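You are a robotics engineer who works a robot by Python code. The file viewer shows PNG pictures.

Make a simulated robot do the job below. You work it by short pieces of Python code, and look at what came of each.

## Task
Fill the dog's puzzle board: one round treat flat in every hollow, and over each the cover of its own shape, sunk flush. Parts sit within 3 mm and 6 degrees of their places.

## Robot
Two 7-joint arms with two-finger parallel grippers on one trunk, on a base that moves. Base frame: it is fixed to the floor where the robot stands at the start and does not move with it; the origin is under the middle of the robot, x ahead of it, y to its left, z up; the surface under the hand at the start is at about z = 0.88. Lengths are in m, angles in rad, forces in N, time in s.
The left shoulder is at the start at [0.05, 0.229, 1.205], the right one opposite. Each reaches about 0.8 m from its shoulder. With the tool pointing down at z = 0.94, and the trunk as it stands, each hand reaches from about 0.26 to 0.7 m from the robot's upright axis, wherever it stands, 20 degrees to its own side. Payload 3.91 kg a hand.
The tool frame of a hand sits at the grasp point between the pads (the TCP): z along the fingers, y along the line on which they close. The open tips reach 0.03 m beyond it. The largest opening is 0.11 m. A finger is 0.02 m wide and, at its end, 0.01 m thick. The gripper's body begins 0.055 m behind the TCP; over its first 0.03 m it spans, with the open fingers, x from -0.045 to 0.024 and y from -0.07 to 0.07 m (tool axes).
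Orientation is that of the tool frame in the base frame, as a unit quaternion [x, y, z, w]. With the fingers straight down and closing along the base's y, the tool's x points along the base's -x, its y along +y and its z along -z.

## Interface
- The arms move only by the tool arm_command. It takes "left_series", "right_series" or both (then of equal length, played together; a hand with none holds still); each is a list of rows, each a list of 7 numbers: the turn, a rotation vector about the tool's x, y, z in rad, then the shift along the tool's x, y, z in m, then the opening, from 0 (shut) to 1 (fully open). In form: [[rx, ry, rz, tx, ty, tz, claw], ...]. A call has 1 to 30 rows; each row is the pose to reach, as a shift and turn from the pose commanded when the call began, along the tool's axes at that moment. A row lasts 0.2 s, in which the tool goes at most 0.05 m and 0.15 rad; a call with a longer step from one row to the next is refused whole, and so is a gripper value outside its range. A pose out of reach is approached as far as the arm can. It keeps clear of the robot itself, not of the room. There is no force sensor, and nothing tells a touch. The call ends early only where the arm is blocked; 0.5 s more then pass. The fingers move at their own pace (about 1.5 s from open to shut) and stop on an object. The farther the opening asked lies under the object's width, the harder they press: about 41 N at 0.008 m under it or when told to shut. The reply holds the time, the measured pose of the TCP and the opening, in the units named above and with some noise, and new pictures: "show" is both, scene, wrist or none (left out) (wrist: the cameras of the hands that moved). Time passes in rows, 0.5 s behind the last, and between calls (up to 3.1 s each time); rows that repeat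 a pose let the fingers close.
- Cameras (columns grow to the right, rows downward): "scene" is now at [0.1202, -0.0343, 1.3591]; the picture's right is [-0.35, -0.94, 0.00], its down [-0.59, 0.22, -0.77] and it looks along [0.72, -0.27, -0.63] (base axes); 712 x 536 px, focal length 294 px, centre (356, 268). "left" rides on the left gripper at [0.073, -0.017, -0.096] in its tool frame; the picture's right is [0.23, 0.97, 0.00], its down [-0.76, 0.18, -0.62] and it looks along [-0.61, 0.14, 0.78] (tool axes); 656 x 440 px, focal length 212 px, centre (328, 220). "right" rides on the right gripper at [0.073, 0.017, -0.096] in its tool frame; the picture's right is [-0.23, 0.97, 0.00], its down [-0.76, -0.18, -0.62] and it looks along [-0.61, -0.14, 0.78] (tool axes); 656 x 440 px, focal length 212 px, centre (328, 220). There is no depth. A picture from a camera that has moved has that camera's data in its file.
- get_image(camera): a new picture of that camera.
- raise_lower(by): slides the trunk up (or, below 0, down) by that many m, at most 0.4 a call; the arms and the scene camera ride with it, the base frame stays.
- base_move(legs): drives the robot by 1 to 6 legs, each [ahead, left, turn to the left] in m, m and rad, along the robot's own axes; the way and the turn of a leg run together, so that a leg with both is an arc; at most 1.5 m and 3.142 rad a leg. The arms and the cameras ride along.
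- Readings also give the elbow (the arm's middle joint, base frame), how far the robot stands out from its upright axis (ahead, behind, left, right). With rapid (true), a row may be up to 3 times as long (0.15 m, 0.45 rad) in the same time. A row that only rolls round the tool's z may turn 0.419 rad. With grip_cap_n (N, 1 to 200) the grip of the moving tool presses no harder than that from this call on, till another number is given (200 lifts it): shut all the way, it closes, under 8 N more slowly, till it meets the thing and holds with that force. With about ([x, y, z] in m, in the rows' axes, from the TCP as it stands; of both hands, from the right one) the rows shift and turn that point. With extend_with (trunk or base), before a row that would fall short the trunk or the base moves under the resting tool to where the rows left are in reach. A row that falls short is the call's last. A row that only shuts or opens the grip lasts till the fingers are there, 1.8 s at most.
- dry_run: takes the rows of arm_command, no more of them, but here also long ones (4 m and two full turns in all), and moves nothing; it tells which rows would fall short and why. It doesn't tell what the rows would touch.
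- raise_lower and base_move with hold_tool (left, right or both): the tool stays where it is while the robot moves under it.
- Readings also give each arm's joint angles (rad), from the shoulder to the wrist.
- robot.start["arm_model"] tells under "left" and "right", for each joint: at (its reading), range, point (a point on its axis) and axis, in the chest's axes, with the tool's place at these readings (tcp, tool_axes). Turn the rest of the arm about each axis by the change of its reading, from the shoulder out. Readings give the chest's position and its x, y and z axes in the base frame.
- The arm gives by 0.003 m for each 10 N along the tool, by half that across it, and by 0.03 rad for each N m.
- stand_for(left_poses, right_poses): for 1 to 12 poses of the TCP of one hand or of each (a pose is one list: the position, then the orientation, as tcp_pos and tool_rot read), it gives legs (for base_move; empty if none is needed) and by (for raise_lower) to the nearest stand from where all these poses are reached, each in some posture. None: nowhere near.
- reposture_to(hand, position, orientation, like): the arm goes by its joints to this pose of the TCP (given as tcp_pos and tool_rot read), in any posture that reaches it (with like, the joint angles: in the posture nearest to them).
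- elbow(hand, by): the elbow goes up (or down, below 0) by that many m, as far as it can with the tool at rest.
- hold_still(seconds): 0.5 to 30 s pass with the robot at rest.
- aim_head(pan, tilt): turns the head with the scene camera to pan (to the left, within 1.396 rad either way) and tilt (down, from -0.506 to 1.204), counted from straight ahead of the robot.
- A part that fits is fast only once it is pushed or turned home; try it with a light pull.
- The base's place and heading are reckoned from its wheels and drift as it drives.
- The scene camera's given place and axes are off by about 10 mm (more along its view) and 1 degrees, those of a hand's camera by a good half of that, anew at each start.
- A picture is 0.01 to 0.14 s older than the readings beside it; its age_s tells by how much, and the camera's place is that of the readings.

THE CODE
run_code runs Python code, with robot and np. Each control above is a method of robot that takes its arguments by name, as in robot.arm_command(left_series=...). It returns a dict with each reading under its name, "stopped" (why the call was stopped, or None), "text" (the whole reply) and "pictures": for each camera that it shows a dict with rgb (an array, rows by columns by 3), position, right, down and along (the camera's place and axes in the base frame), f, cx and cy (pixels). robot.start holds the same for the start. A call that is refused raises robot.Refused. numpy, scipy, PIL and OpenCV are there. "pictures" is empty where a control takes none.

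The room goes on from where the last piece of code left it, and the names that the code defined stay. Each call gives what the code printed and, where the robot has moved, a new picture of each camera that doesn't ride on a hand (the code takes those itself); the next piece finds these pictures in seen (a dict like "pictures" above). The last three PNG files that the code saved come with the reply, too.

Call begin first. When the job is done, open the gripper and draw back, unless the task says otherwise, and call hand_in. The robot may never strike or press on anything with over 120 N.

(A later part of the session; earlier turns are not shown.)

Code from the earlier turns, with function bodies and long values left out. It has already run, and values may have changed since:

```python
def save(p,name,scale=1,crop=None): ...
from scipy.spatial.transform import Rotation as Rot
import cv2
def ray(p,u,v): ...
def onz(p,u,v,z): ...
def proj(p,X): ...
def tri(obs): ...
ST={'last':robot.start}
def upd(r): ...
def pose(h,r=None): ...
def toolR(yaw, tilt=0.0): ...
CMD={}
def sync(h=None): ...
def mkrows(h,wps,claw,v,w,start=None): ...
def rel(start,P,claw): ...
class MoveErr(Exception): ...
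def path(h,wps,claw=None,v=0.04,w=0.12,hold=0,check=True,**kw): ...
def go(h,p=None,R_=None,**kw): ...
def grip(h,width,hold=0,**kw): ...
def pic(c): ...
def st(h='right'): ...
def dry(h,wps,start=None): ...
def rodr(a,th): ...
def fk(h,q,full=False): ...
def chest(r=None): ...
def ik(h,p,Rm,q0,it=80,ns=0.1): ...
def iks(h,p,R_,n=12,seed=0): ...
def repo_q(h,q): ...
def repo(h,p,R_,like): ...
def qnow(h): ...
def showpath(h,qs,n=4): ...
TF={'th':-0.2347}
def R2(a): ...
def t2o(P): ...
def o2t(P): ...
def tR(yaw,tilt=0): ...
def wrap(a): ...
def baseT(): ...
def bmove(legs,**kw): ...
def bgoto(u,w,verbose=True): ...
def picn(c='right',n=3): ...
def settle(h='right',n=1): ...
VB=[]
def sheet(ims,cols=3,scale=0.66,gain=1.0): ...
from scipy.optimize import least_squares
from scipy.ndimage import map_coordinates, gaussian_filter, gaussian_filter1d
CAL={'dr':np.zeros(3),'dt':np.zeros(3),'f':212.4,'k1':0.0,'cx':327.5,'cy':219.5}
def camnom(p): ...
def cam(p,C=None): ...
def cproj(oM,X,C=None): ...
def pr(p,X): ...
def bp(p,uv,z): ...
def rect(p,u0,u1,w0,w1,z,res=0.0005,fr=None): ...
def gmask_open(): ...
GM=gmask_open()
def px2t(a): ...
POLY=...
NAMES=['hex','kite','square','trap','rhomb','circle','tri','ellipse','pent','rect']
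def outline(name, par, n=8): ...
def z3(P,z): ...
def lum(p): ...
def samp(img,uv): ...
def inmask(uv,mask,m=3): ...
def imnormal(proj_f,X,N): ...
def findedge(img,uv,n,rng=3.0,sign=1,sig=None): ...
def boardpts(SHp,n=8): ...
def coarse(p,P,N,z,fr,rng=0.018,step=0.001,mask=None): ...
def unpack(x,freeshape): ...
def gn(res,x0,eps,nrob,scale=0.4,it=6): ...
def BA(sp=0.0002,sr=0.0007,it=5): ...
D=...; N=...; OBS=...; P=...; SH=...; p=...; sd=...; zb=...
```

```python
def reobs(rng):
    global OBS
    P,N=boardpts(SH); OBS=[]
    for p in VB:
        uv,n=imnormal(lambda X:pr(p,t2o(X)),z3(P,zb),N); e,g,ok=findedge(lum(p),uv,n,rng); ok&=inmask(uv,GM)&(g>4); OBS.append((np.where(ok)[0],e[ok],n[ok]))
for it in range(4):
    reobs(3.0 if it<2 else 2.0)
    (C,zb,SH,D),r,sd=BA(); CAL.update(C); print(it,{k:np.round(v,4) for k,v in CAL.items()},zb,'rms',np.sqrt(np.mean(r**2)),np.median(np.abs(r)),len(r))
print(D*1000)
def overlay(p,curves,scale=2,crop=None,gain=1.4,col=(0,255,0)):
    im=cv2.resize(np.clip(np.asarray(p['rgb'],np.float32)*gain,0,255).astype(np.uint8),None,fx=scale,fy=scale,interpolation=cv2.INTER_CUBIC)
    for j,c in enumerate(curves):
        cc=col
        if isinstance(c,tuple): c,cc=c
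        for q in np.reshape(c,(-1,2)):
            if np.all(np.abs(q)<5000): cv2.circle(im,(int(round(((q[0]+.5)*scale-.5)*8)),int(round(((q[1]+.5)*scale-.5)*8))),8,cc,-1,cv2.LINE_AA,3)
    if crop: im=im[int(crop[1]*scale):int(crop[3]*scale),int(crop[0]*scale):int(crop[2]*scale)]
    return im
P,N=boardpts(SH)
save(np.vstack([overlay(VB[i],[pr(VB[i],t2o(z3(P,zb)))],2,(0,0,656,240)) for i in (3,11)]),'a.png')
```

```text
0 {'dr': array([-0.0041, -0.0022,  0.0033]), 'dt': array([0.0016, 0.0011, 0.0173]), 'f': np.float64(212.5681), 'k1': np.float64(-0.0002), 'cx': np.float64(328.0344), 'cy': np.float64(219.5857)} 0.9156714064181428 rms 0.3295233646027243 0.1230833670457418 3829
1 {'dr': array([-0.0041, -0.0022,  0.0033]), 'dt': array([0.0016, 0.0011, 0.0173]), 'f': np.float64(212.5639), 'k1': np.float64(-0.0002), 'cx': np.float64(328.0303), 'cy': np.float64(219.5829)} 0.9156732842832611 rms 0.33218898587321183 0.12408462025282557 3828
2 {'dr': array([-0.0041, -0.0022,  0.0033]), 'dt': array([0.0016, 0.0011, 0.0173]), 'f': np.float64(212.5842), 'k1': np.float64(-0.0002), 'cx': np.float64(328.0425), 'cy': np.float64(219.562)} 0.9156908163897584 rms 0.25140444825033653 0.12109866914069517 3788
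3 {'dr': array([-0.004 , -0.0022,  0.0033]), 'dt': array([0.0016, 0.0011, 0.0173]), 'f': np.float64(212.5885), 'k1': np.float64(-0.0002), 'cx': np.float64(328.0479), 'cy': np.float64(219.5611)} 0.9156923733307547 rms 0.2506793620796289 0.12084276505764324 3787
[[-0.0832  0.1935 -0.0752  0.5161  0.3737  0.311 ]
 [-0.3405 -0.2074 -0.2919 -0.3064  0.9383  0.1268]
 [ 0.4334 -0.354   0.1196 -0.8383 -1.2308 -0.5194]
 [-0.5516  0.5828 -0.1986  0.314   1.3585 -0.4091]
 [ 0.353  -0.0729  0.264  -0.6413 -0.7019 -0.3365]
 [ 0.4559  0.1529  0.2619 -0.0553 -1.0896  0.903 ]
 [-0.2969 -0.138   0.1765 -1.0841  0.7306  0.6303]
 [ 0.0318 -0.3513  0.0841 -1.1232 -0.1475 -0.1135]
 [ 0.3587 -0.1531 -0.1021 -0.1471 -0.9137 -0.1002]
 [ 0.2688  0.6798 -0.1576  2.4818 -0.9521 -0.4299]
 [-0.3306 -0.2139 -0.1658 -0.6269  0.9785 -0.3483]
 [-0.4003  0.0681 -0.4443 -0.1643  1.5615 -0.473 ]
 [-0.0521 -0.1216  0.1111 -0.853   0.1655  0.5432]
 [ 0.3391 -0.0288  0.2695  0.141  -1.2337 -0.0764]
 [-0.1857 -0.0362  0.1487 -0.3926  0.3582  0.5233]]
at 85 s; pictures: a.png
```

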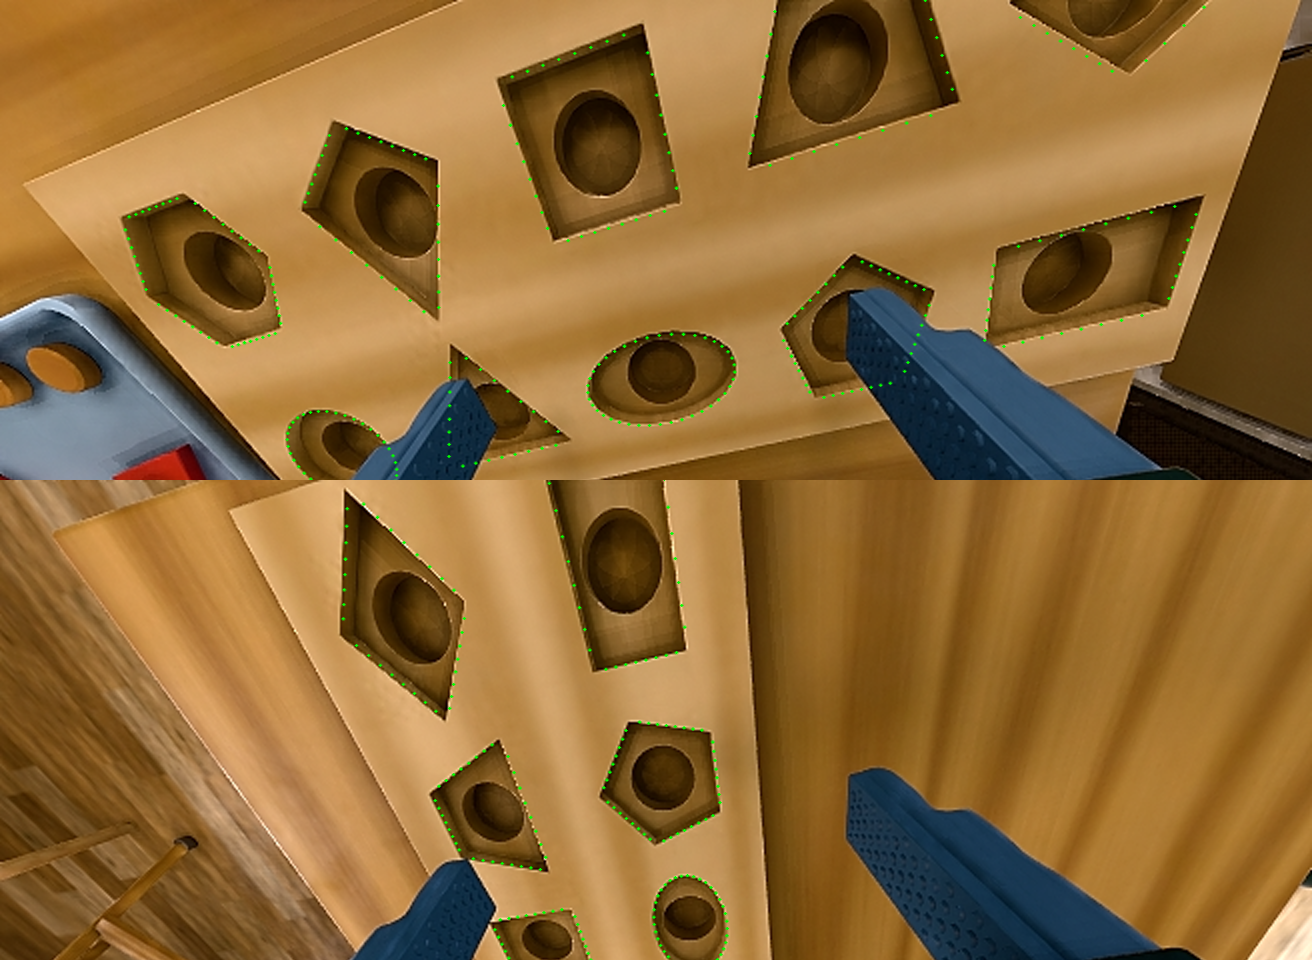

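```python
def centroid(V):
    V=np.reshape(V,(-1,2)); W=np.roll(V,-1,0); c=V[:,0]*W[:,1]-W[:,0]*V[:,1]; return ((V+W)*c[:,None]).sum(0)/(3*c.sum())
CEN={k:(SH[k][:2] if k in('circle','ellipse') else centroid(SH[k])) for k in NAMES}
for k in NAMES:
    if k in('circle','ellipse'): print(k,SH[k]*1000); continue
    V=SH[k].reshape(-1,2); E=np.roll(V,-1,0)-V
    print(k,'c',CEN[k]*1000,'vm',V.mean(0)*1000,'len',(np.linalg.norm(E,axis=1)*1000).round(1),'ang',np.degrees(np.arctan2(E[:,1],E[:,0])).round(1))
from matplotlib.path import Path as MPath
def visible(p,X,name,fr=None):
    o,_=cam(p); o=o2t(o); s=(zb-X[:,2:])/(o[2]-X[:,2:]); Q=(X+(o-X)*s)[:,:2]
    P,N=outline(name,SH[name],6); return (((Q[:,None]-P[None])*N[None]).sum(-1).max(1)<-0.0015)
WELL={}
def fitwell(name,z0=0.907,r0=0.015):
    x=np.r_[CEN[name],z0,r0]; t=np.linspace(0,2*np.pi,32,endpoint=False); N=np.stack([np.cos(t),np.sin(t)],-1)
    pts=lambda x:z3(x[:2]+N*x[3],x[2])
    for rng in(4,3,2,2):
        ob=[]
        for p in VB:
            uv,n=imnormal(lambda X:pr(p,t2o(X)),pts(x),N); e,g,ok=findedge(lum(p),uv,n,rng); ok&=inmask(uv,GM)&(g>3)&visible(p,pts(x),name); ob.append((cam(p),ok,e[ok],n[ok]))
        x,r,J=gn(lambda x:np.concatenate([((cproj(c,t2o(pts(x)[ok]))-e)*n).sum(1) for c,ok,e,n in ob]),x,1e-6,None)
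    return x,np.median(np.abs(r)),len(r)
for k in NAMES:
    x,m,n=fitwell(k); WELL[k]=x; print(k,x*1000,'off',(x[:2]-CEN[k])*1000,round(m,2),n)
p=VB[3]; tp,tr=p['tcp']
tips=np.array([[sx*0.01,sy*y,0.03] for sx in(-1,1) for sy in(-1,1) for y in(0.055,0.065)])
save(overlay(p,[pr(p,tp+tr.apply(tips))],4,(170,110,500,260),2),'a.png')
```

```text
hex c [ 457.9081 -244.0481] vm [ 457.9056 -244.042 ] len [30.7 30.4 30.5 30.5 30.6 30.3] ang [ -87.9 -147.8  152.    92.1   32.1  -27.9]
kite c [ 460.682  -327.7676] vm [ 463.2933 -327.6679] len [35.1 58.8 58.7 35.1] ang [-122.1  152.3   31.6  -53.8]
square c [ 463.821  -411.4333] vm [ 463.826  -411.4488] len [49.8 49.7 49.9 49.9] ang [ -88.1 -177.9   92.1    2.1]
trap c [ 465.5313 -495.3434] vm [ 467.8729 -495.2598] len [35.2 46.8 68.5 46.8] ang [ -88.  -157.    92.   -18.8]
rhomb c [ 469.9562 -578.9679] vm [ 469.9592 -578.9704] len [46.6 47.  46.6 47. ] ang [-123.6  127.6   56.4  -52.5]
circle [ 368.1729 -247.2549   26.6209]
tri c [ 371.3335 -330.9386] vm [ 371.3335 -330.9386] len [67.6 67.5 67.7] ang [-148.    92.1  -27.8]
ellipse [ 374.231  -414.5868   20.9708   33.5289   34.2891]
pent c [ 377.2253 -498.4362] vm [ 377.2293 -498.4218] len [37.  36.8 37.3 36.6 37.1] ang [-123.9  163.9   91.9   20.   -52. ]
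rect c [ 380.1734 -582.3061] vm [ 380.178 -582.324] len [65.7 39.3 65.8 39.5] ang [ -87.9 -177.9   92.2    2. ]
Traceback (most recent call last):
  File "code24", line 9, in <module>
    from matplotlib.path import Path as MPath
ModuleNotFoundError: No module named 'matplotlib'
at 85 s; pictures: none, as the robot has not moved
```

```python
def visible(p,X,name,fr=None):
    o,_=cam(p); o=o2t(o); s=(zb-X[:,2:])/(o[2]-X[:,2:]); Q=(X+(o-X)*s)[:,:2]
    P,N=outline(name,SH[name],6); return (((Q[:,None]-P[None])*N[None]).sum(-1).max(1)<-0.0015)
WELL={}
def fitwell(name,z0=0.907,r0=0.015):
    x=np.r_[CEN[name],z0,r0]; t=np.linspace(0,2*np.pi,32,endpoint=False); N=np.stack([np.cos(t),np.sin(t)],-1)
    pts=lambda x:z3(x[:2]+N*x[3],x[2])
    for rng in(4,3,2,2):
        ob=[]
        for p in VB:
            uv,n=imnormal(lambda X:pr(p,t2o(X)),pts(x),N); e,g,ok=findedge(lum(p),uv,n,rng); ok&=inmask(uv,GM)&(g>3)&visible(p,pts(x),name); ob.append((cam(p),ok,e[ok],n[ok]))
        x,r,J=gn(lambda x:np.concatenate([((cproj(c,t2o(pts(x)[ok]))-e)*n).sum(1) for c,ok,e,n in ob]),x,1e-6,None)
    return x,np.median(np.abs(r)),len(r)
for k in NAMES:
    x,m,n=fitwell(k); WELL[k]=x; print(k,x*1000,'off',(x[:2]-CEN[k])*1000,round(m,2),n)
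p=VB[3]; tp,tr=p['tcp']
tips=np.array([[sx*0.01,sy*y,0.03] for sx in(-1,1) for sy in(-1,1) for y in(0.055,0.065)])
t=np.linspace(0,2*np.pi,24); circ=np.stack([np.cos(t),np.sin(t)],-1)
cv=[pr(p,tp+tr.apply(tips))]
for k in NAMES:
    cv.append((pr(p,t2o(z3(WELL[k][:2]+circ*WELL[k][3],WELL[k][2]))),(255,255,0)))
    cv.append((pr(p,t2o(z3(WELL[k][:2]+circ*WELL[k][3],WELL[k][2]-0.012))),(0,255,255)))
save(overlay(p,cv,4,(150,0,500,230),2),'a.png')
```

```text
hex [ 458.7665 -242.9553  905.5835   15.8176] off [0.8584 1.0928] 0.21 234
kite [ 460.9949 -327.6168  906.8353   15.6948] off [0.3128 0.1507] 0.42 327
square [ 463.5694 -411.2825  906.8271   15.6868] off [-0.2516  0.1508] 0.4 431
trap [ 466.836  -495.0961  906.6423   15.7056] off [1.3047 0.2474] 0.49 402
rhomb [ 470.1709 -579.0412  906.3203   15.6204] off [ 0.2146 -0.0733] 0.42 298
circle [ 367.75   -247.5411  907.304    15.632 ] off [-0.4229 -0.2862] 0.32 283
tri [ 371.2162 -330.8383  907.2322   15.5087] off [-0.1173  0.1003] 0.4 358
ellipse [ 374.125  -414.403   906.6846   15.613 ] off [-0.1061  0.1838] 0.37 429
pent [ 377.1186 -498.2677  906.7572   15.6526] off [-0.1067  0.1685] 0.43 406
rect [ 380.2837 -582.2844  906.5519   15.7062] off [0.1103 0.0217] 0.52 242
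at 85 s; pictures: a.png
```

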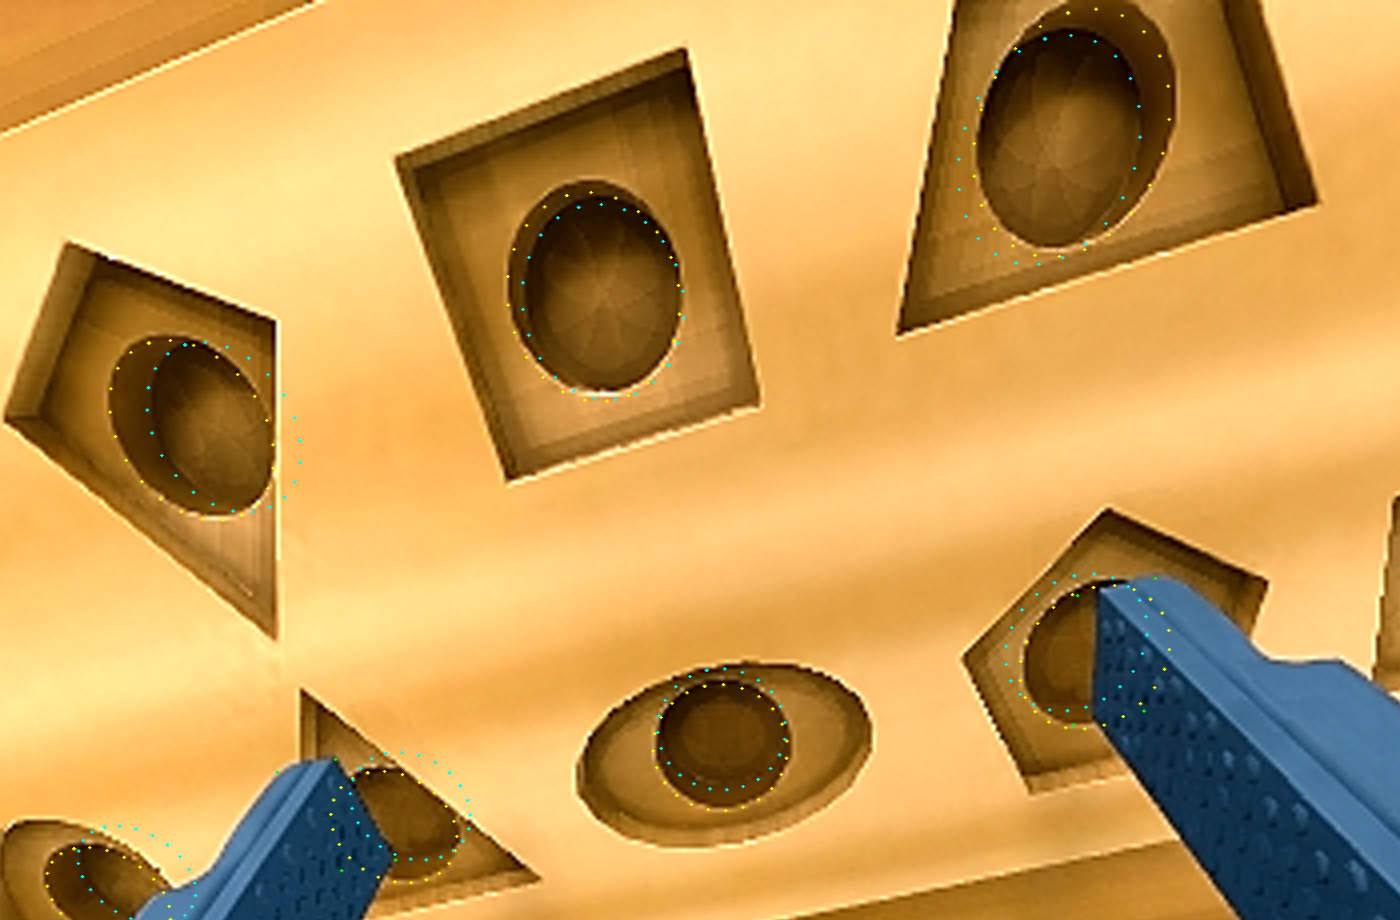

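```python
VT=[]
go('right',t2o([0.33,-0.3,1.09]),tR(0.4,0.5))
views=[([0.33,-0.12,1.06],0.4,0.55),([0.33,0.02,1.08],0.6,0.6),([0.22,0.08,1.08],0.7,0.6),([0.17,0.05,1.03],0.7,0.35),([0.10,0.0,1.02],0.9,0.1),([0.12,-0.1,1.02],0.3,0.3),([0.18,-0.1,1.01],1.6,0.1),([0.2,-0.1,1.02],2.6,0.0),([0.27,-0.12,1.0],1.2,0.1),([0.3,-0.12,1.0],0.0,0.15),([0.28,-0.13,1.01],-1.0,0.1)]
for P,yaw,tilt in views:
    wp=[(t2o(P),tR(yaw,tilt))]
    t=dry('right',wp)
    if 'every row' not in t: print(P,yaw,tilt,t[:200]); continue
    path('right',wp,hold=2); VT.append(picn()); print(len(VT)-1,P,yaw,tilt,qnow('right'),ST['last']['time_s'])
save(sheet([p['rgb'][:300] for p in VT],3,0.75,1.2),'a.png')
```

```text
0 [0.33, -0.12, 1.06] 0.4 0.55 [ 1.339  1.428 -1.258  1.785 -2.065  1.382  1.07 ] 88.3
1 [0.33, 0.02, 1.08] 0.6 0.6 [ 1.442  1.035 -1.278  1.426 -2.124  1.347  0.874] 89.6
2 [0.22, 0.08, 1.08] 0.7 0.6 [ 1.466  0.871 -1.319  1.573 -2.164  1.452  1.063] 90.9
3 [0.17, 0.05, 1.03] 0.7 0.35 [ 1.391  0.876 -1.311  1.644 -1.997  1.55   1.121] 92.0
4 [0.1, 0.0, 1.02] 0.9 0.1 [ 1.375  0.92  -1.306  1.808 -1.747  1.656  1.045] 93.4
5 [0.12, -0.1, 1.02] 0.3 0.3 [ 1.309  1.218 -1.29   2.201 -1.918  1.705  1.731] 95.1
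6 [0.18, -0.1, 1.01] 1.6 0.1 [ 1.328  1.318 -1.307  1.892 -1.627  1.515  0.056] 97.8
7 [0.2, -0.1, 1.02] 2.6 0.0 [ 1.349  1.251 -1.283  1.777 -1.627  1.66  -0.995] 100.1
8 [0.27, -0.12, 1.0] 1.2 0.1 [ 1.278  1.342 -1.269  1.637 -1.656  1.496  0.18 ] 103.0
9 [0.3, -0.12, 1.0] 0.0 0.15 [ 1.295  1.278 -1.276  1.557 -1.799  1.571  1.356] 105.7
10 [0.28, -0.13, 1.01] -1.0 0.1 [ 1.335  1.26  -1.288  1.548 -1.716  1.705  2.361] 108.0
at 108 s; pictures: scene, a.png
```

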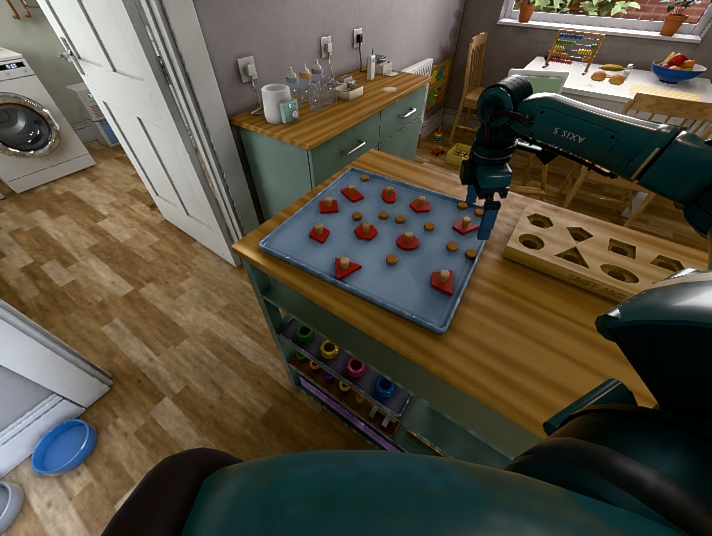

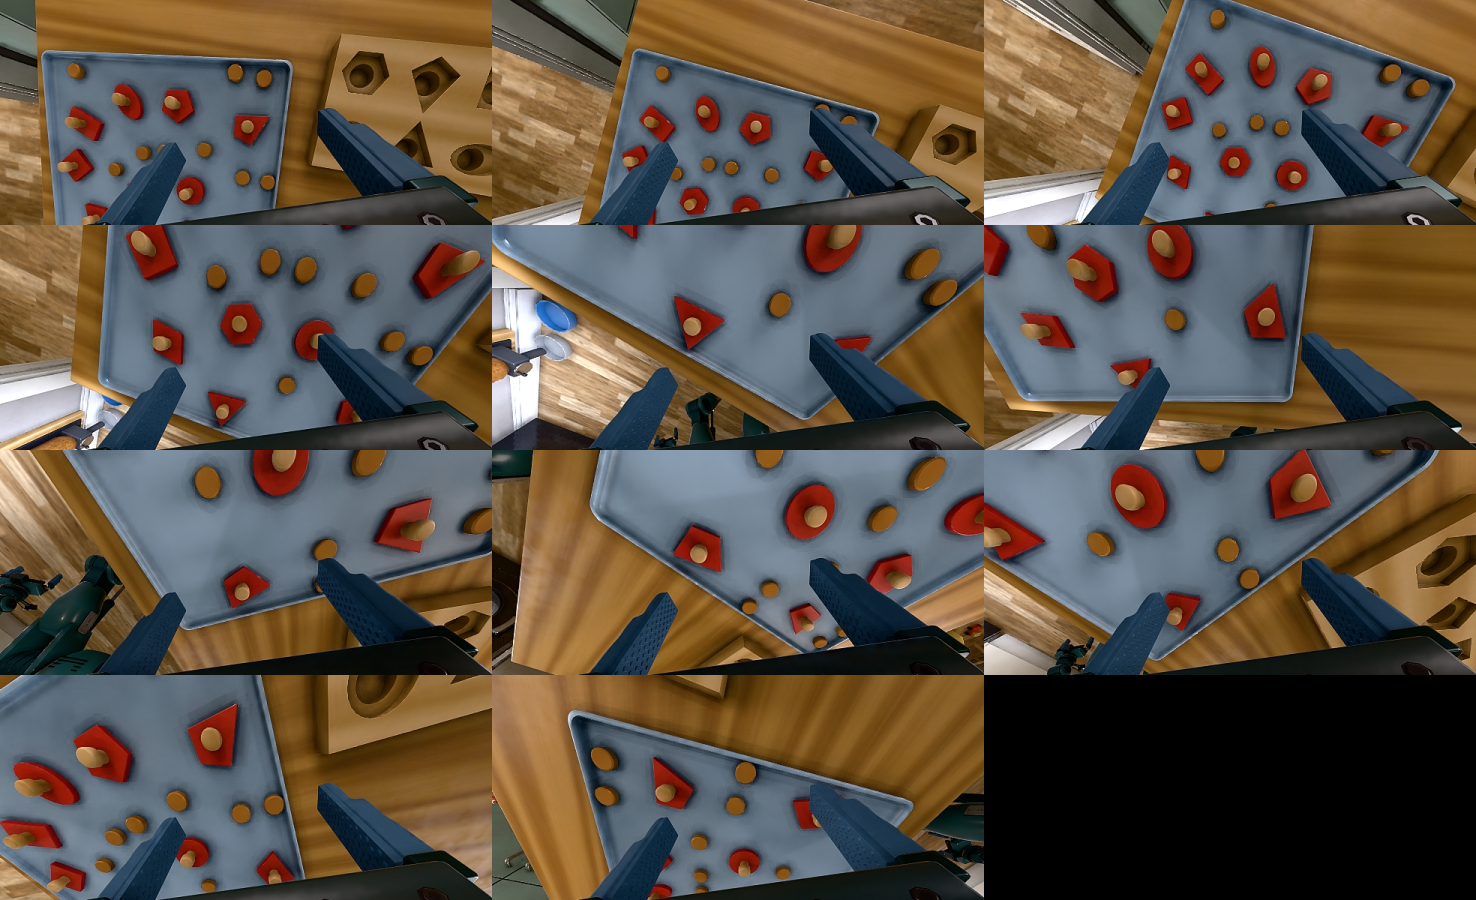

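```python
def grid(im,u1,w1,res,step=0.05):
    im=np.clip(im,0,255).astype(np.uint8).copy()
    for u in np.arange(-0.5,1,step):
        y=int(round((u1-u)/res))
        if 0<=y<im.shape[0]: cv2.line(im,(0,y),(12,y),(255,255,0),1); cv2.putText(im,f'{u:.2f}',(14,y+4),0,0.4,(255,255,0),1)
    for w in np.arange(-1,1,step):
        x=int(round((w1-w)/res))
        if 0<=x<im.shape[1]: cv2.line(im,(x,0),(x,12),(255,255,0),1); cv2.putText(im,f'{w:.2f}',(x-14,24),0,0.4,(255,255,0),1)
    return im
st_=[]
for p in VT[:4]+[VT[5]]:
    q=dict(p); q['rgb']=np.where(GM[...,None]>0,p['rgb'],0); a=rect(q,0.0,0.55,-0.25,0.30,0.89,0.0007); o=o2t(cam(p)[0])
    U,W=np.meshgrid(np.arange(0.55,0.0,-0.0007),np.arange(0.30,-0.25,-0.0007),indexing='ij')
    st_.append((a,np.hypot(U-o[0],W-o[1])/(o[2]-0.89)+10*(cv2.erode(a.sum(-1),np.ones((5,5)))<10)))
idx=np.argmin([s[1] for s in st_],0); MAP=np.take_along_axis(np.array([s[0] for s in st_]),idx[None,...,None],0)[0]
save(grid(MAP*1.3,0.55,0.30,0.0007),'a.png')
save(np.vstack([overlay(VT[6],[],4,(260,0,656,220),1.3)[:, :1500],overlay(VT[9],[],4,(0,40,396,220),1.3)[:,:1500]]),'b.png',0.8)
```

```text
at 108 s; pictures: a.png, b.png
```

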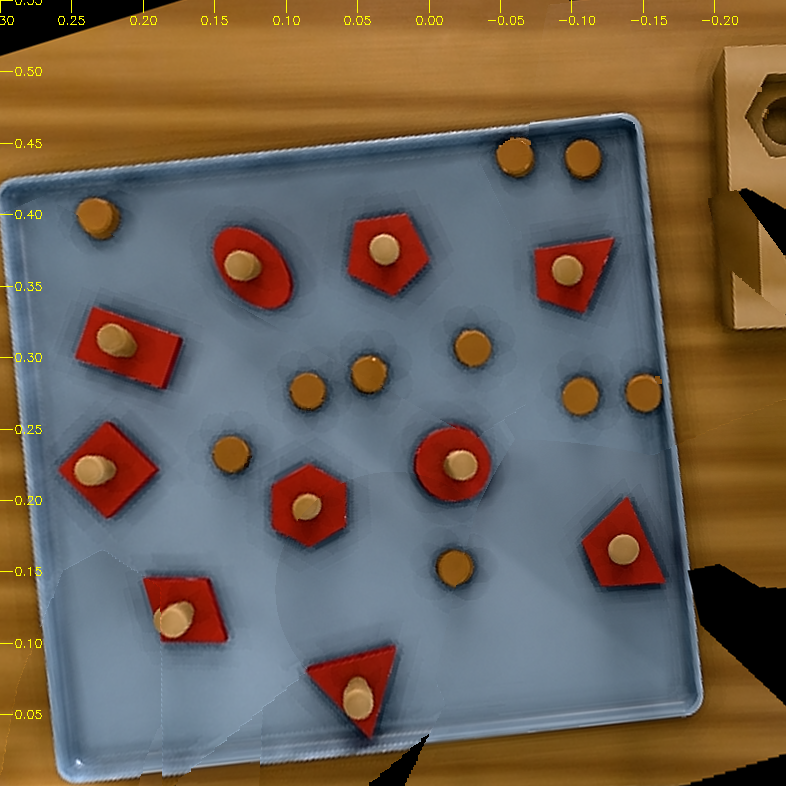

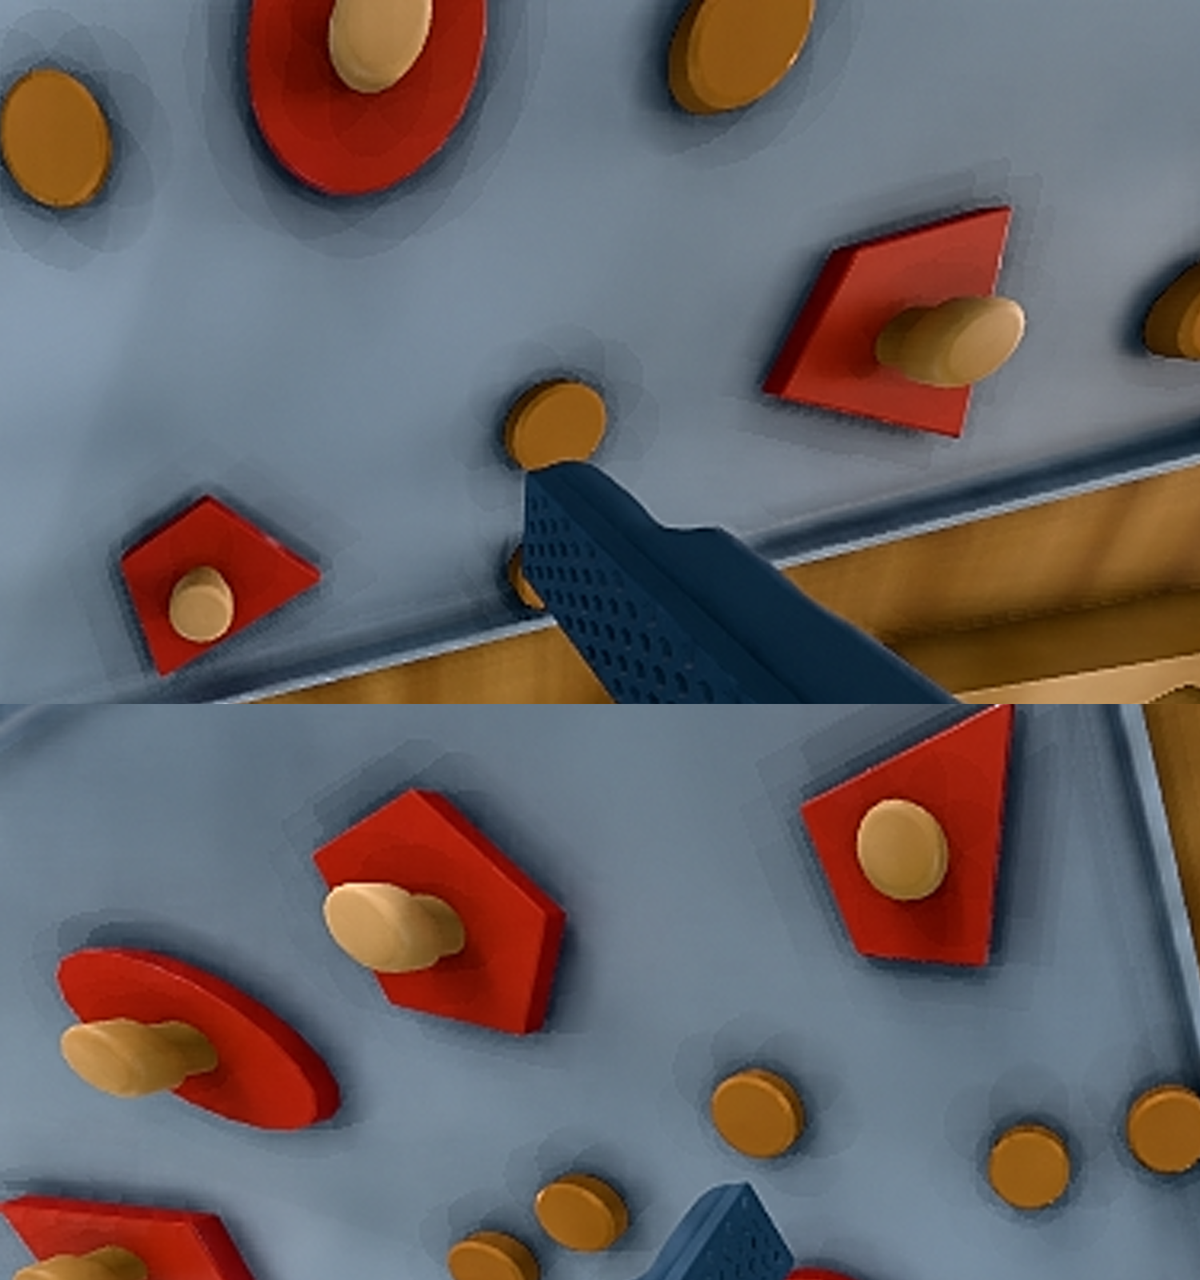

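```python
# grid of the board
G=np.array([[ (1 if i<5 else -1)*0.5, -(i%5-2)] for i in range(10)],float)
use=[i for i,k in enumerate(NAMES) if k not in('trap','kite')]
f=lambda x:(x[:2]+(G*x[3:5])@R2(x[2]).T)
s=least_squares(lambda x:(f(x)[use]-np.array([CEN[NAMES[i]] for i in use])).ravel(),[.42,-.41,.036,.09,.084]); print(s.x,np.abs(s.fun).max())
BTH=s.x[2]; HOLE=dict(zip(NAMES,f(s.x)))
LOC={}
for k in NAMES:
    if k=='circle': LOC[k]=np.r_[0,0,SH[k][2]]
    elif k=='ellipse': LOC[k]=np.r_[0,0,SH[k][2:4],0]
    else: LOC[k]=((SH[k].reshape(-1,2)-HOLE[k])@R2(BTH)).ravel()
    print(k,(LOC[k]*1000).round(1))
SYM={'hex':6,'kite':1,'square':4,'trap':1,'rhomb':2,'circle':0,'tri':3,'ellipse':2,'pent':5,'rect':2}
def chan(p,kind):
    if kind not in p:
        a=np.asarray(p['rgb'],np.float32); p[kind]=a[...,0]-a[...,1] if kind=='rg' else a[...,0]-a[...,2]
    return p[kind]
def m2t(x,y): return np.array([0.55-y*0.0007,0.30-x*0.0007])
COV={k:np.r_[m2t(*v),0] for k,v in dict(ellipse=(253,268),pent=(387,253),trap=(572,272),rect=(128,347),square=(108,469),hex=(309,505),circle=(453,463),kite=(622,550),rhomb=(186,610),tri=(358,682)).items()}
TRE=[m2t(*v) for v in [(98,218),(515,157),(583,158),(473,347),(369,373),(307,391),(580,396),(644,393),(231,454),(455,567)]]
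def covpts(k,x,c,n=8):
    P,N=outline(k,LOC[k],n); P=P-N*c
    return P@R2(x[2]).T+x[:2],N@R2(x[2]).T
def sil(P,N,o,z0,z1):
    front=((o[:2]-P)*N).sum(-1)>0; return np.c_[P,np.where(front,z0,z1)],front
def knobfree(p,X,c,z1,h=0.03,r=0.013):
    o=o2t(cam(p)[0]); ok=np.ones(len(X),bool)
    for z in np.linspace(z1,z1+h,7):
        Q=X+(o-X)*((z-X[:,2:])/(o[2]-X[:,2:])); ok&=np.linalg.norm(Q[:,:2]-c,axis=1)>r
    return ok
def covinit(k,views,z=0.888):
    best=(-1e9,)
    for a in np.arange(0,2*np.pi/max(SYM[k],1),0.04) if SYM[k] else [0]:
        for du in(-.003,0,.003):
            for dw in(-.003,0,.003):
                x=np.r_[COV[k][:2]+[du,dw],a]; P,N=covpts(k,x,0.001,4); sc=0
                for p in views:
                    A=pr(p,t2o(z3(P+N*.002,z)));B=pr(p,t2o(z3(P-N*.002,z))); ok=inmask(A,GM); im=chan(p,'rg'); sc+=((samp(im,B)-samp(im,A))*ok).sum()
                if sc>best[0]: best=(sc,x)
    return best[1]
for k in NAMES: COV[k]=covinit(k,[VT[1],VT[2],VT[3],VT[5]])
cz=np.array([0.882,0.890,0.001])
for rng in(4,3,2):
    ob=[]
    for j,k in enumerate(NAMES):
        P,N=covpts(k,COV[k],cz[2])
        for p in VT:
            X,fr=sil(P,N,o2t(cam(p)[0]),cz[0],cz[1]); uv,n=imnormal(lambda X:pr(p,t2o(X)),X,N); e,g,ok=findedge(chan(p,'rg'),uv,n,rng,-1)
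            ok&=inmask(uv,GM)&(g>10)&knobfree(p,X,COV[k][:2],cz[1])&(np.linalg.norm(cam(p)[0]-t2o(X),axis=1)<0.33)
            if ok.sum(): ob.append((j,cam(p),ok,fr[ok],e[ok],n[ok]))
    def res(x):
        PP=[covpts(k,x[3+3*j:6+3*j],x[2])[0] for j,k in enumerate(NAMES)]
        return np.concatenate([((cproj(c,t2o(np.c_[PP[j][ok],np.where(fr,x[0],x[1])]))-e)*n).sum(1) for j,c,ok,fr,e,n in ob])
    x,r,J=gn(res,np.r_[cz,np.concatenate([COV[k] for k in NAMES])],1e-6,None,it=4); cz=x[:3]
    for j,k in enumerate(NAMES): COV[k]=x[3+3*j:6+3*j]
    print(cz,np.median(np.abs(r)),len(r))
for k in NAMES: print(k,COV[k])
tz=np.array([0.882,0.890,0.012]); t=np.linspace(0,2*np.pi,24,endpoint=False); CN=np.stack([np.cos(t),np.sin(t)],-1)
for rng in(4,3,2):
    ob=[]
    for j,c in enumerate(TRE):
        for p in VT:
            X,fr=sil(c+CN*tz[2],CN,o2t(cam(p)[0]),tz[0],tz[1]); uv,n=imnormal(lambda X:pr(p,t2o(X)),X,CN); e,g,ok=findedge(chan(p,'rb'),uv,n,rng,-1)
            ok&=inmask(uv,GM)&(g>10)&(np.linalg.norm(cam(p)[0]-t2o(X),axis=1)<0.33)
            if ok.sum(): ob.append((j,cam(p),ok,fr[ok],e[ok],n[ok]))
    res=lambda x:np.concatenate([((cproj(c,t2o(np.c_[x[3+2*j:5+2*j]+CN[ok]*x[2],np.where(fr,x[0],x[1])]))-e)*n).sum(1) for j,c,ok,fr,e,n in ob])
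    x,r,J=gn(res,np.r_[tz,np.ravel(TRE)],1e-6,None,it=4); tz=x[:3]; TRE=list(x[3:].reshape(-1,2)); print(tz,np.median(np.abs(r)),len(r))
print(np.array(TRE))
```

```text
[ 0.4191 -0.4131  0.0358  0.0897  0.0838] 0.00011439253309136754
hex [ 26.3  15.4  26.4 -15.3   0.  -30.6 -26.4 -15.3 -26.4  15.2   0.1  30.5]
kite [ 29.9  -0.   10.2 -29.1 -40.8   0.1  10.2  29. ]
square [ 24.9  25.   24.8 -24.8 -24.9 -24.9 -25.   24.9]
trap [ 22.8  17.5  22.8 -17.6 -20.9 -34.4 -20.9  34.2]
rhomb [ 27.3  -0.2   0.1 -38.  -27.2   0.2  -0.   38.1]
circle [ 0.   0.  26.6]
tri [ 39.2   0.  -19.4 -33.7 -19.5  33.8]
ellipse [ 0.   0.  21.  33.5  0. ]
pent [ 31.3  -0.    9.6 -30.  -25.3 -18.6 -25.2  18.7   9.6  30. ]
rect [ 19.6  32.7  19.6 -33.  -19.7 -33.  -19.8  32.8]
[0.8859 0.8935 0.001 ] 0.38646290909814657 1026
[0.8862 0.8935 0.0009] 0.399266630645407 1081
[0.8862 0.8934 0.0009] 0.37442424079615655 1063
hex [0.1969 0.0836 0.5236]
kite [ 0.1657 -0.1356  1.3892]
square [0.2222 0.2232 0.7909]
trap [ 0.3591 -0.0984  1.6409]
rhomb [0.1244 0.1697 2.4936]
circle [   0.2263   -0.0163 7219.2023]
tri [0.0725 0.0504 1.292 ]
ellipse [0.362  0.1226 2.2804]
pent [0.3724 0.0292 0.7977]
rect [0.3066 0.21   2.8063]
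[0.8873 0.8952 0.0121] 0.3176257278829016 1042
[0.8875 0.8954 0.0121] 0.3234865417287086 1109
[0.8875 0.8954 0.0122] 0.30964015392772815 1086
[[ 0.3974  0.2314]
 [ 0.4391 -0.061 ]
 [ 0.4375 -0.1084]
 [ 0.3067 -0.0308]
 [ 0.2882  0.0413]
 [ 0.2763  0.084 ]
 [ 0.2726 -0.1067]
 [ 0.2751 -0.1505]
 [ 0.2328  0.1371]
 [ 0.1536 -0.0179]]
at 108 s; pictures: none, as the robot has not moved
```

```python
COV['circle'][2]=0
t=np.linspace(0,2*np.pi,20,endpoint=False); circ=np.stack([np.cos(t),np.sin(t)],-1)
def knobov(p,k,rings,half=45,scale=5):
    c=pr(p,t2o(z3(COV[k][:2],0.905))); cv=[(pr(p,t2o(z3(COV[k][:2]+circ*r,z))),col) for r,z,col in rings]
    x0=int(np.clip(c[0]-half,0,656-2*half)); y0=int(np.clip(c[1]-half,0,440-2*half))
    return overlay(p,cv,scale,(x0,y0,x0+2*half,y0+2*half),1.4)
rings=[(0.0075,0.894,(0,255,0)),(0.009,0.906,(0,255,255)),(0.009,0.920,(0,0,255))]
save(sheet([knobov(VT[6],'trap',rings),knobov(VT[9],'ellipse',rings),knobov(VT[9],'pent',rings),knobov(VT[8],'tri',rings),knobov(VT[9],'trap',rings),knobov(VT[8],'circle',rings)],3,1.0),'a.png')
def wellov(p,k,rings,half=45,scale=5):
    c=pr(p,t2o(z3(HOLE[k][:2],0.905))); cv=[(pr(p,t2o(z3(HOLE[k][:2]+circ*r,z))),col) for r,z,col in rings]
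    x0=int(np.clip(c[0]-half,0,656-2*half)); y0=int(np.clip(c[1]-half,0,440-2*half))
    return overlay(p,cv,scale,(x0,y0,x0+2*half,y0+2*half),2)
rings=[(0.016,0.9085,(0,255,0)),(0.016,0.896,(0,255,255))]
save(sheet([wellov(VB[3],'trap',rings),wellov(VB[3],'square',rings),wellov(VB[4],'circle',rings),wellov(VB[11],'rect',rings),wellov(VB[11],'rhomb',rings),wellov(VB[3],'kite',rings)],3,1.0),'b.png')
```

```text
at 108 s; pictures: a.png, b.png
```

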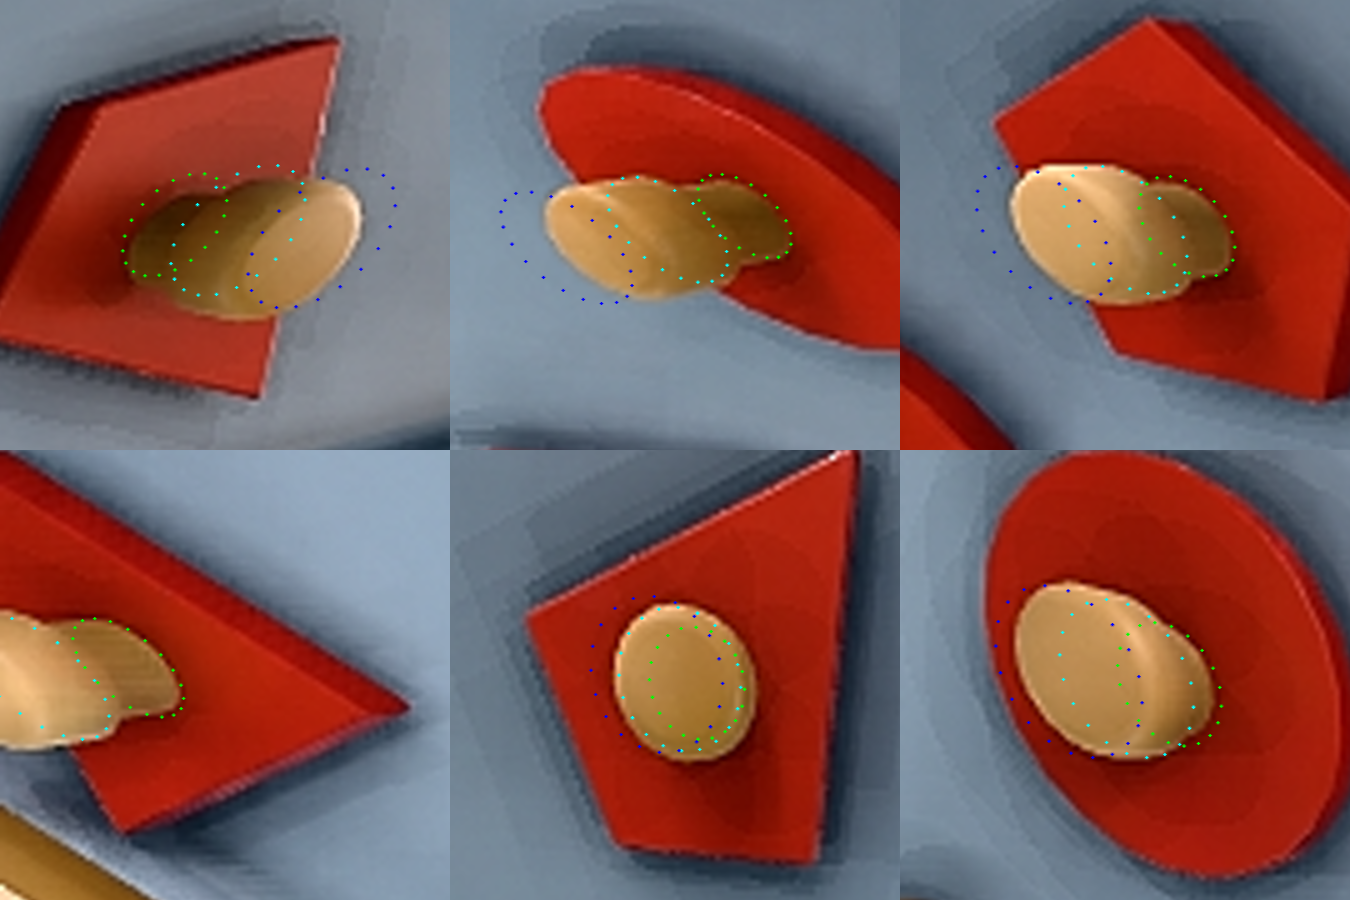

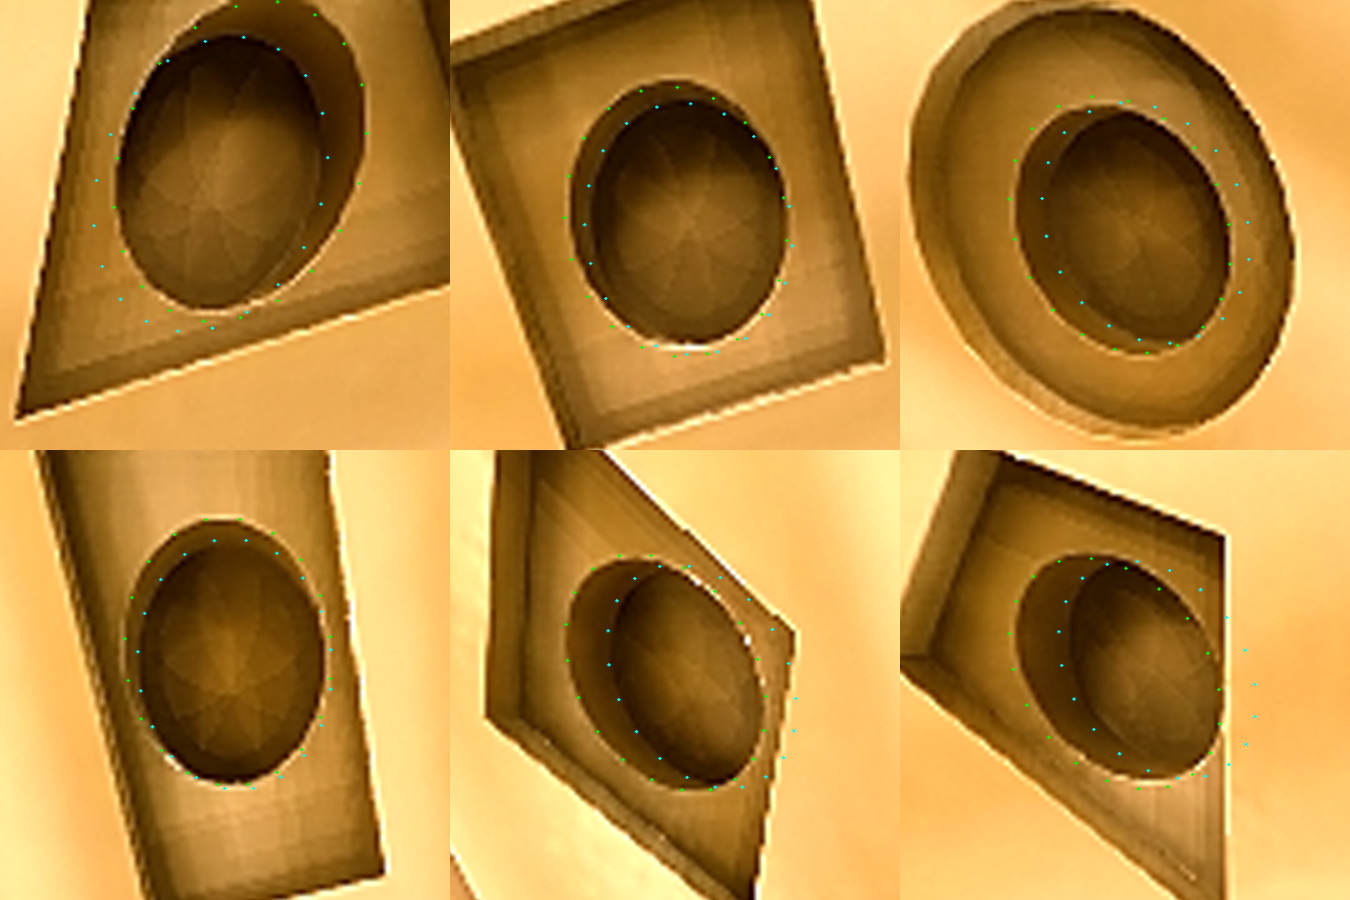

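```python
# nominal camera mount in the tool frame
_o=[];_M=[]
for p in VB+VT:
    o,M=camnom(p); tp,tr=p['tcp']; _o.append(tr.inv().apply(o-tp)); _M.append(tr.inv().as_matrix()@M)
ON=np.mean(_o,0); MN=Rot.from_matrix(_M).mean().as_matrix(); print(ON,np.std(_o,0))
def toolof(p):
    o,M=camnom(p); Rm=M@MN.T; return p['tcp'][0],Rot.from_matrix(Rm)
CT=(ON+MN@CAL['dt'],MN@Rot.from_rotvec(CAL['dr']).as_matrix()); print(CT)
BODY=np.ones((440,656),np.uint8); cv2.fillPoly(BODY,[np.array([(0,420),(98,310),(590,243),(656,290),(656,440),(0,440)],np.int32)],0)
def fmask(width,extra=None):
    m=BODY.copy()
    for s in(-1,1):
        for (z0,z1,t0,t1) in[(0.031,0.008,0.0105,0.0135),(0.008,-0.06,0.019,0.024)]:
            V=[[x,s*(width/2+y),z] for z,t in((z0,t0),(z1,t1)) for x in(-0.0115,0.0115) for y in(-0.001,t)]
            cv2.fillConvexPoly(m,cv2.convexHull(cproj(CT,V).astype(np.float32)).round().astype(np.int32),0)
    if extra is not None: cv2.fillConvexPoly(m,cv2.convexHull(cproj(CT,extra).astype(np.float32)).round().astype(np.int32),0)
    return cv2.erode(m,np.ones((7,7),np.uint8))
PLACED=set(); BP,BN=boardpts(SH,10); BID=np.concatenate([[k]*len(outline(k,SH[k],10)[0]) for k in NAMES]); BC=np.array([0.419,-0.413])
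def locboard(p,extra=None,crs=0.0,update=True,maxd=0.30,free=False):
    mask=fmask(p['width'],extra); x=np.zeros(6)
    if crs: x[:2]=coarse(p,BP[::2],BN[::2],zb,t2o,crs,0.001,mask)
    oM=cam(p); piv=o2t(p['tcp'][0])[:2]
    def pts(x,P): Q=(P-piv)@R2(x[2]).T+piv+x[:2]; return t2o(np.c_[Q,zb+x[3]+(P-piv)@x[4:6]])
    vis=np.linalg.norm(pts(x,BP)-oM[0],axis=1)<maxd
    for k in PLACED: vis&=knobfree(p,z3(BP,zb),HOLE[k],zb,0.025,0.012)
    for rng in((4,3,2) if crs else (3,2)):
        uv,n=imnormal(lambda X:cproj(oM,pts(x,X[:,:2])),z3(BP,zb),BN); e,g,ok=findedge(lum(p),uv,n,rng); ok&=inmask(uv,mask)&(g>4)&vis
        pri=np.array([1e3,1e3,1e3,0.0005,0.002,0.002])
        x,r,J=gn(lambda x:np.r_[((cproj(oM,pts(x,BP[ok]))-e[ok])*n[ok]).sum(1),x/pri],x,1e-6,int(ok.sum()),it=4)
    med=np.median(np.abs(r[:-6]))
    if ok.sum()<25 or med>0.5: raise MoveErr(f'locboard bad n={ok.sum()} med={med}')
    if update:
        TF['o']=t2o((np.zeros(2)-piv)@R2(x[2]).T+piv+x[:2]); TF['th']+=x[2]
    return x,int(ok.sum()),round(float(med),2)
def servo(pt,Rt,tol=0.0003,rtol=0.004,it=4,h='right',verbose=False):
    pt=np.asarray(pt,float)
    for i in range(it+1):
        p,R_=pose(h); e=pt-p; er=(Rt*R_.inv()).as_rotvec()
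        if verbose: print('  servo',(e*1000).round(2),(er*1000).round(1))
        if i==it or (np.abs(e).max()<tol and np.abs(er).max()<rtol): break
        go(h,CMD[h][0]+e,Rot.from_rotvec(er if np.abs(er).max()>0.0025 else er*0)*CMD[h][1],hold=1)
    return e,er
def shoulderT():
    c,Rc=chest(); return o2t(c+Rc@[0.05,-0.229,0])
# table edge in the calibrated views
p=VT[5]; save(overlay(p,[pr(p,t2o(np.array([[0,w,0.884] for w in np.arange(-0.4,0.3,0.01)])))],2,(0,100,656,300)),'a.png')
print([locboard(p,update=False) for p in (VB[3],VB[7],VB[11])])
print(shoulderT(),baseT())
```

```text
[ 0.0724  0.0169 -0.0962] [0.0008 0.0009 0.0007]
(array([ 0.0607,  0.0158, -0.0834]), array([[-0.2314, -0.7579, -0.6099],
       [ 0.9729, -0.1807, -0.1445],
       [-0.0006, -0.6268,  0.7792]]))
[(array([ 0.001 , -0.0006,  0.0011,  0.0002, -0.0004,  0.001 ]), 332, 0.1), (array([-0.0003,  0.0007, -0.0009, -0.0001,  0.0001,  0.0003]), 262, 0.13), (array([0.0007, 0.    , 0.0018, 0.0006, 0.0006, 0.0005]), 249, 0.13)]
[-0.1203 -0.3691  1.2024] [-0.3463 -0.3113  1.1017]
at 108 s; pictures: a.png
```

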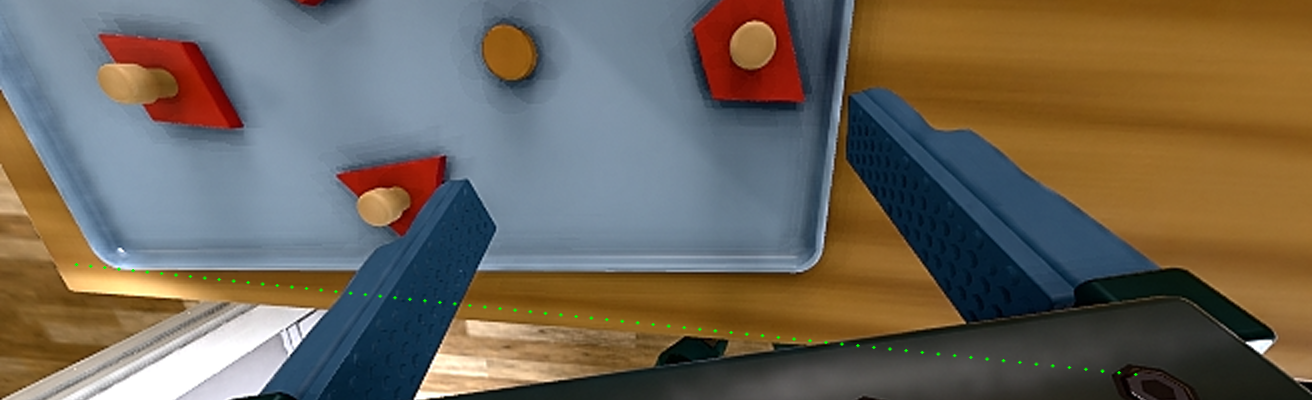

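```python
p=VT[5]
uv=np.array([(60,247),(110,251),(150,253.5),(250,260),(300,264),(400,271.5)],float); n=np.tile([0,-1.],(6,1))
e,g,ok=findedge(chan(p,'rb'),uv,n,5); E=o2t(bp(p,e,0.884)); print(E,g)
print(o2t(bp(VT[7],np.array([(52,10),(42,130),(28,283)],float),0.884)))
ON=np.array([0.0728,0.0170,-0.0960])
def toolof(p):
    o,M=camnom(p); Rm=M@MN.T; return o-Rm@ON,Rot.from_matrix(Rm)
go('right',t2o([0.30,-0.25,1.02]),tR(0.3,0)); go('right',t2o([0.37,-0.33,0.985]),tR(0.3,0),hold=2)
grip('right',0.035)
p0=CMD['right'][0].copy()
for d in [(0,0,0),(0,0,0),(0.001,0,0),(0.002,0,0),(0.002,0.001,0),(0.0015,0.0005,0),(0,0,-0.005),(0,0,0),(-0.01,0,0),(0,0,0)]:
    go('right',p0+d,hold=1); p=pic('right'); x,n,m=locboard(p,update=False); c=CMD['right'][0]; tp,tr=toolof(p)
    vis=tp-np.r_[R2(TF['th'])@x[:2],x[3]]
    print(d,'tcp',((pose('right')[0]-c)*1e3).round(2),'cam',((tp-c)*1e3).round(2),'vis',((vis-c)*1e3).round(2),'rot',((tr*CMD['right'][1].inv()).as_rotvec()*1e3).round(1),round(x[2]*1e3,1),n,m)
save(overlay(p,[],2)*cv2.resize(fmask(p['width']),None,fx=2,fy=2)[...,None]//2+overlay(p,[],2)//2,'a.png',0.7)
```

```text
[[-0.02    0.2669  0.884 ]
 [-0.0178  0.1945  0.884 ]
 [-0.0155  0.1376  0.884 ]
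 [-0.0101 -0.      0.884 ]
 [-0.008  -0.0664  0.884 ]
 [-0.0037 -0.1951  0.884 ]] [14.3142 23.1093 26.6039  9.8088 11.2703 27.0329]
[[-0.0051 -0.1879  0.884 ]
 [ 0.0002 -0.3037  0.884 ]
 [ 0.0148 -0.6549  0.884 ]]
(0, 0, 0) tcp [-1.99 -0.26  0.9 ] cam [-3.69  0.88  1.16] vis [-3.59 -0.2   1.19] rot [-4.8  0.2  1.6] -0.8 236 0.14
(0, 0, 0) tcp [-1.99 -0.26  0.9 ] cam [-3.69  0.88  1.16] vis [-3.59 -0.19  1.2 ] rot [-4.7  0.2  1.6] -0.8 236 0.14
(0.001, 0, 0) tcp [-2.29 -0.56  1.1 ] cam [-3.29 -0.61  1.45] vis [-3.88 -0.13  1.25] rot [-3.2  1.2  2.1] 0.0 240 0.15
(0.002, 0, 0) tcp [-0.99 -2.36  0.6 ] cam [-3.24 -0.36  2.3 ] vis [-3.48 -0.64  1.42] rot [-2.5  1.7  2.5] 0.6 238 0.16
(0.002, 0.001, 0) tcp [-3.69 -0.16  0.7 ] cam [-4.34 -0.23  1.29] vis [-3.77 -0.45  0.62] rot [-3.4  1.7  2.2] -0.5 240 0.15
(0.0015, 0.0005, 0) tcp [-3.09  0.44  0.9 ] cam [-3.81  0.32  1.47] vis [-3.24  0.25  0.99] rot [-3.   1.5  2. ] -0.6 240 0.16
(0, 0, -0.005) tcp [-1.59  0.14  0.9 ] cam [-2.53 -0.66  0.62] vis [-2.75  0.19  0.81] rot [-2.3 -0.7  4. ] 1.7 232 0.14
(0, 0, 0) tcp [-1.99  0.24  1.3 ] cam [-2.64 -0.5  -0.47] vis [-2.78 -0.07 -0.13] rot [-4.  -0.4  2.5] -0.2 240 0.15
(-0.01, 0, 0) tcp [-1.39  1.04  0.7 ] cam [-3.27  0.63  0.77] vis [-3.26 -0.46  0.67] rot [-4.  -1.2  3.2] 1.5 223 0.15
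(0, 0, 0) tcp [-1.89 -0.16  0.2 ] cam [-3.26 -0.41  0.73] vis [-3.14 -0.17  0.72] rot [-3.4  0.9  1.9] -1.2 239 0.14
at 119 s; pictures: scene, a.png
```

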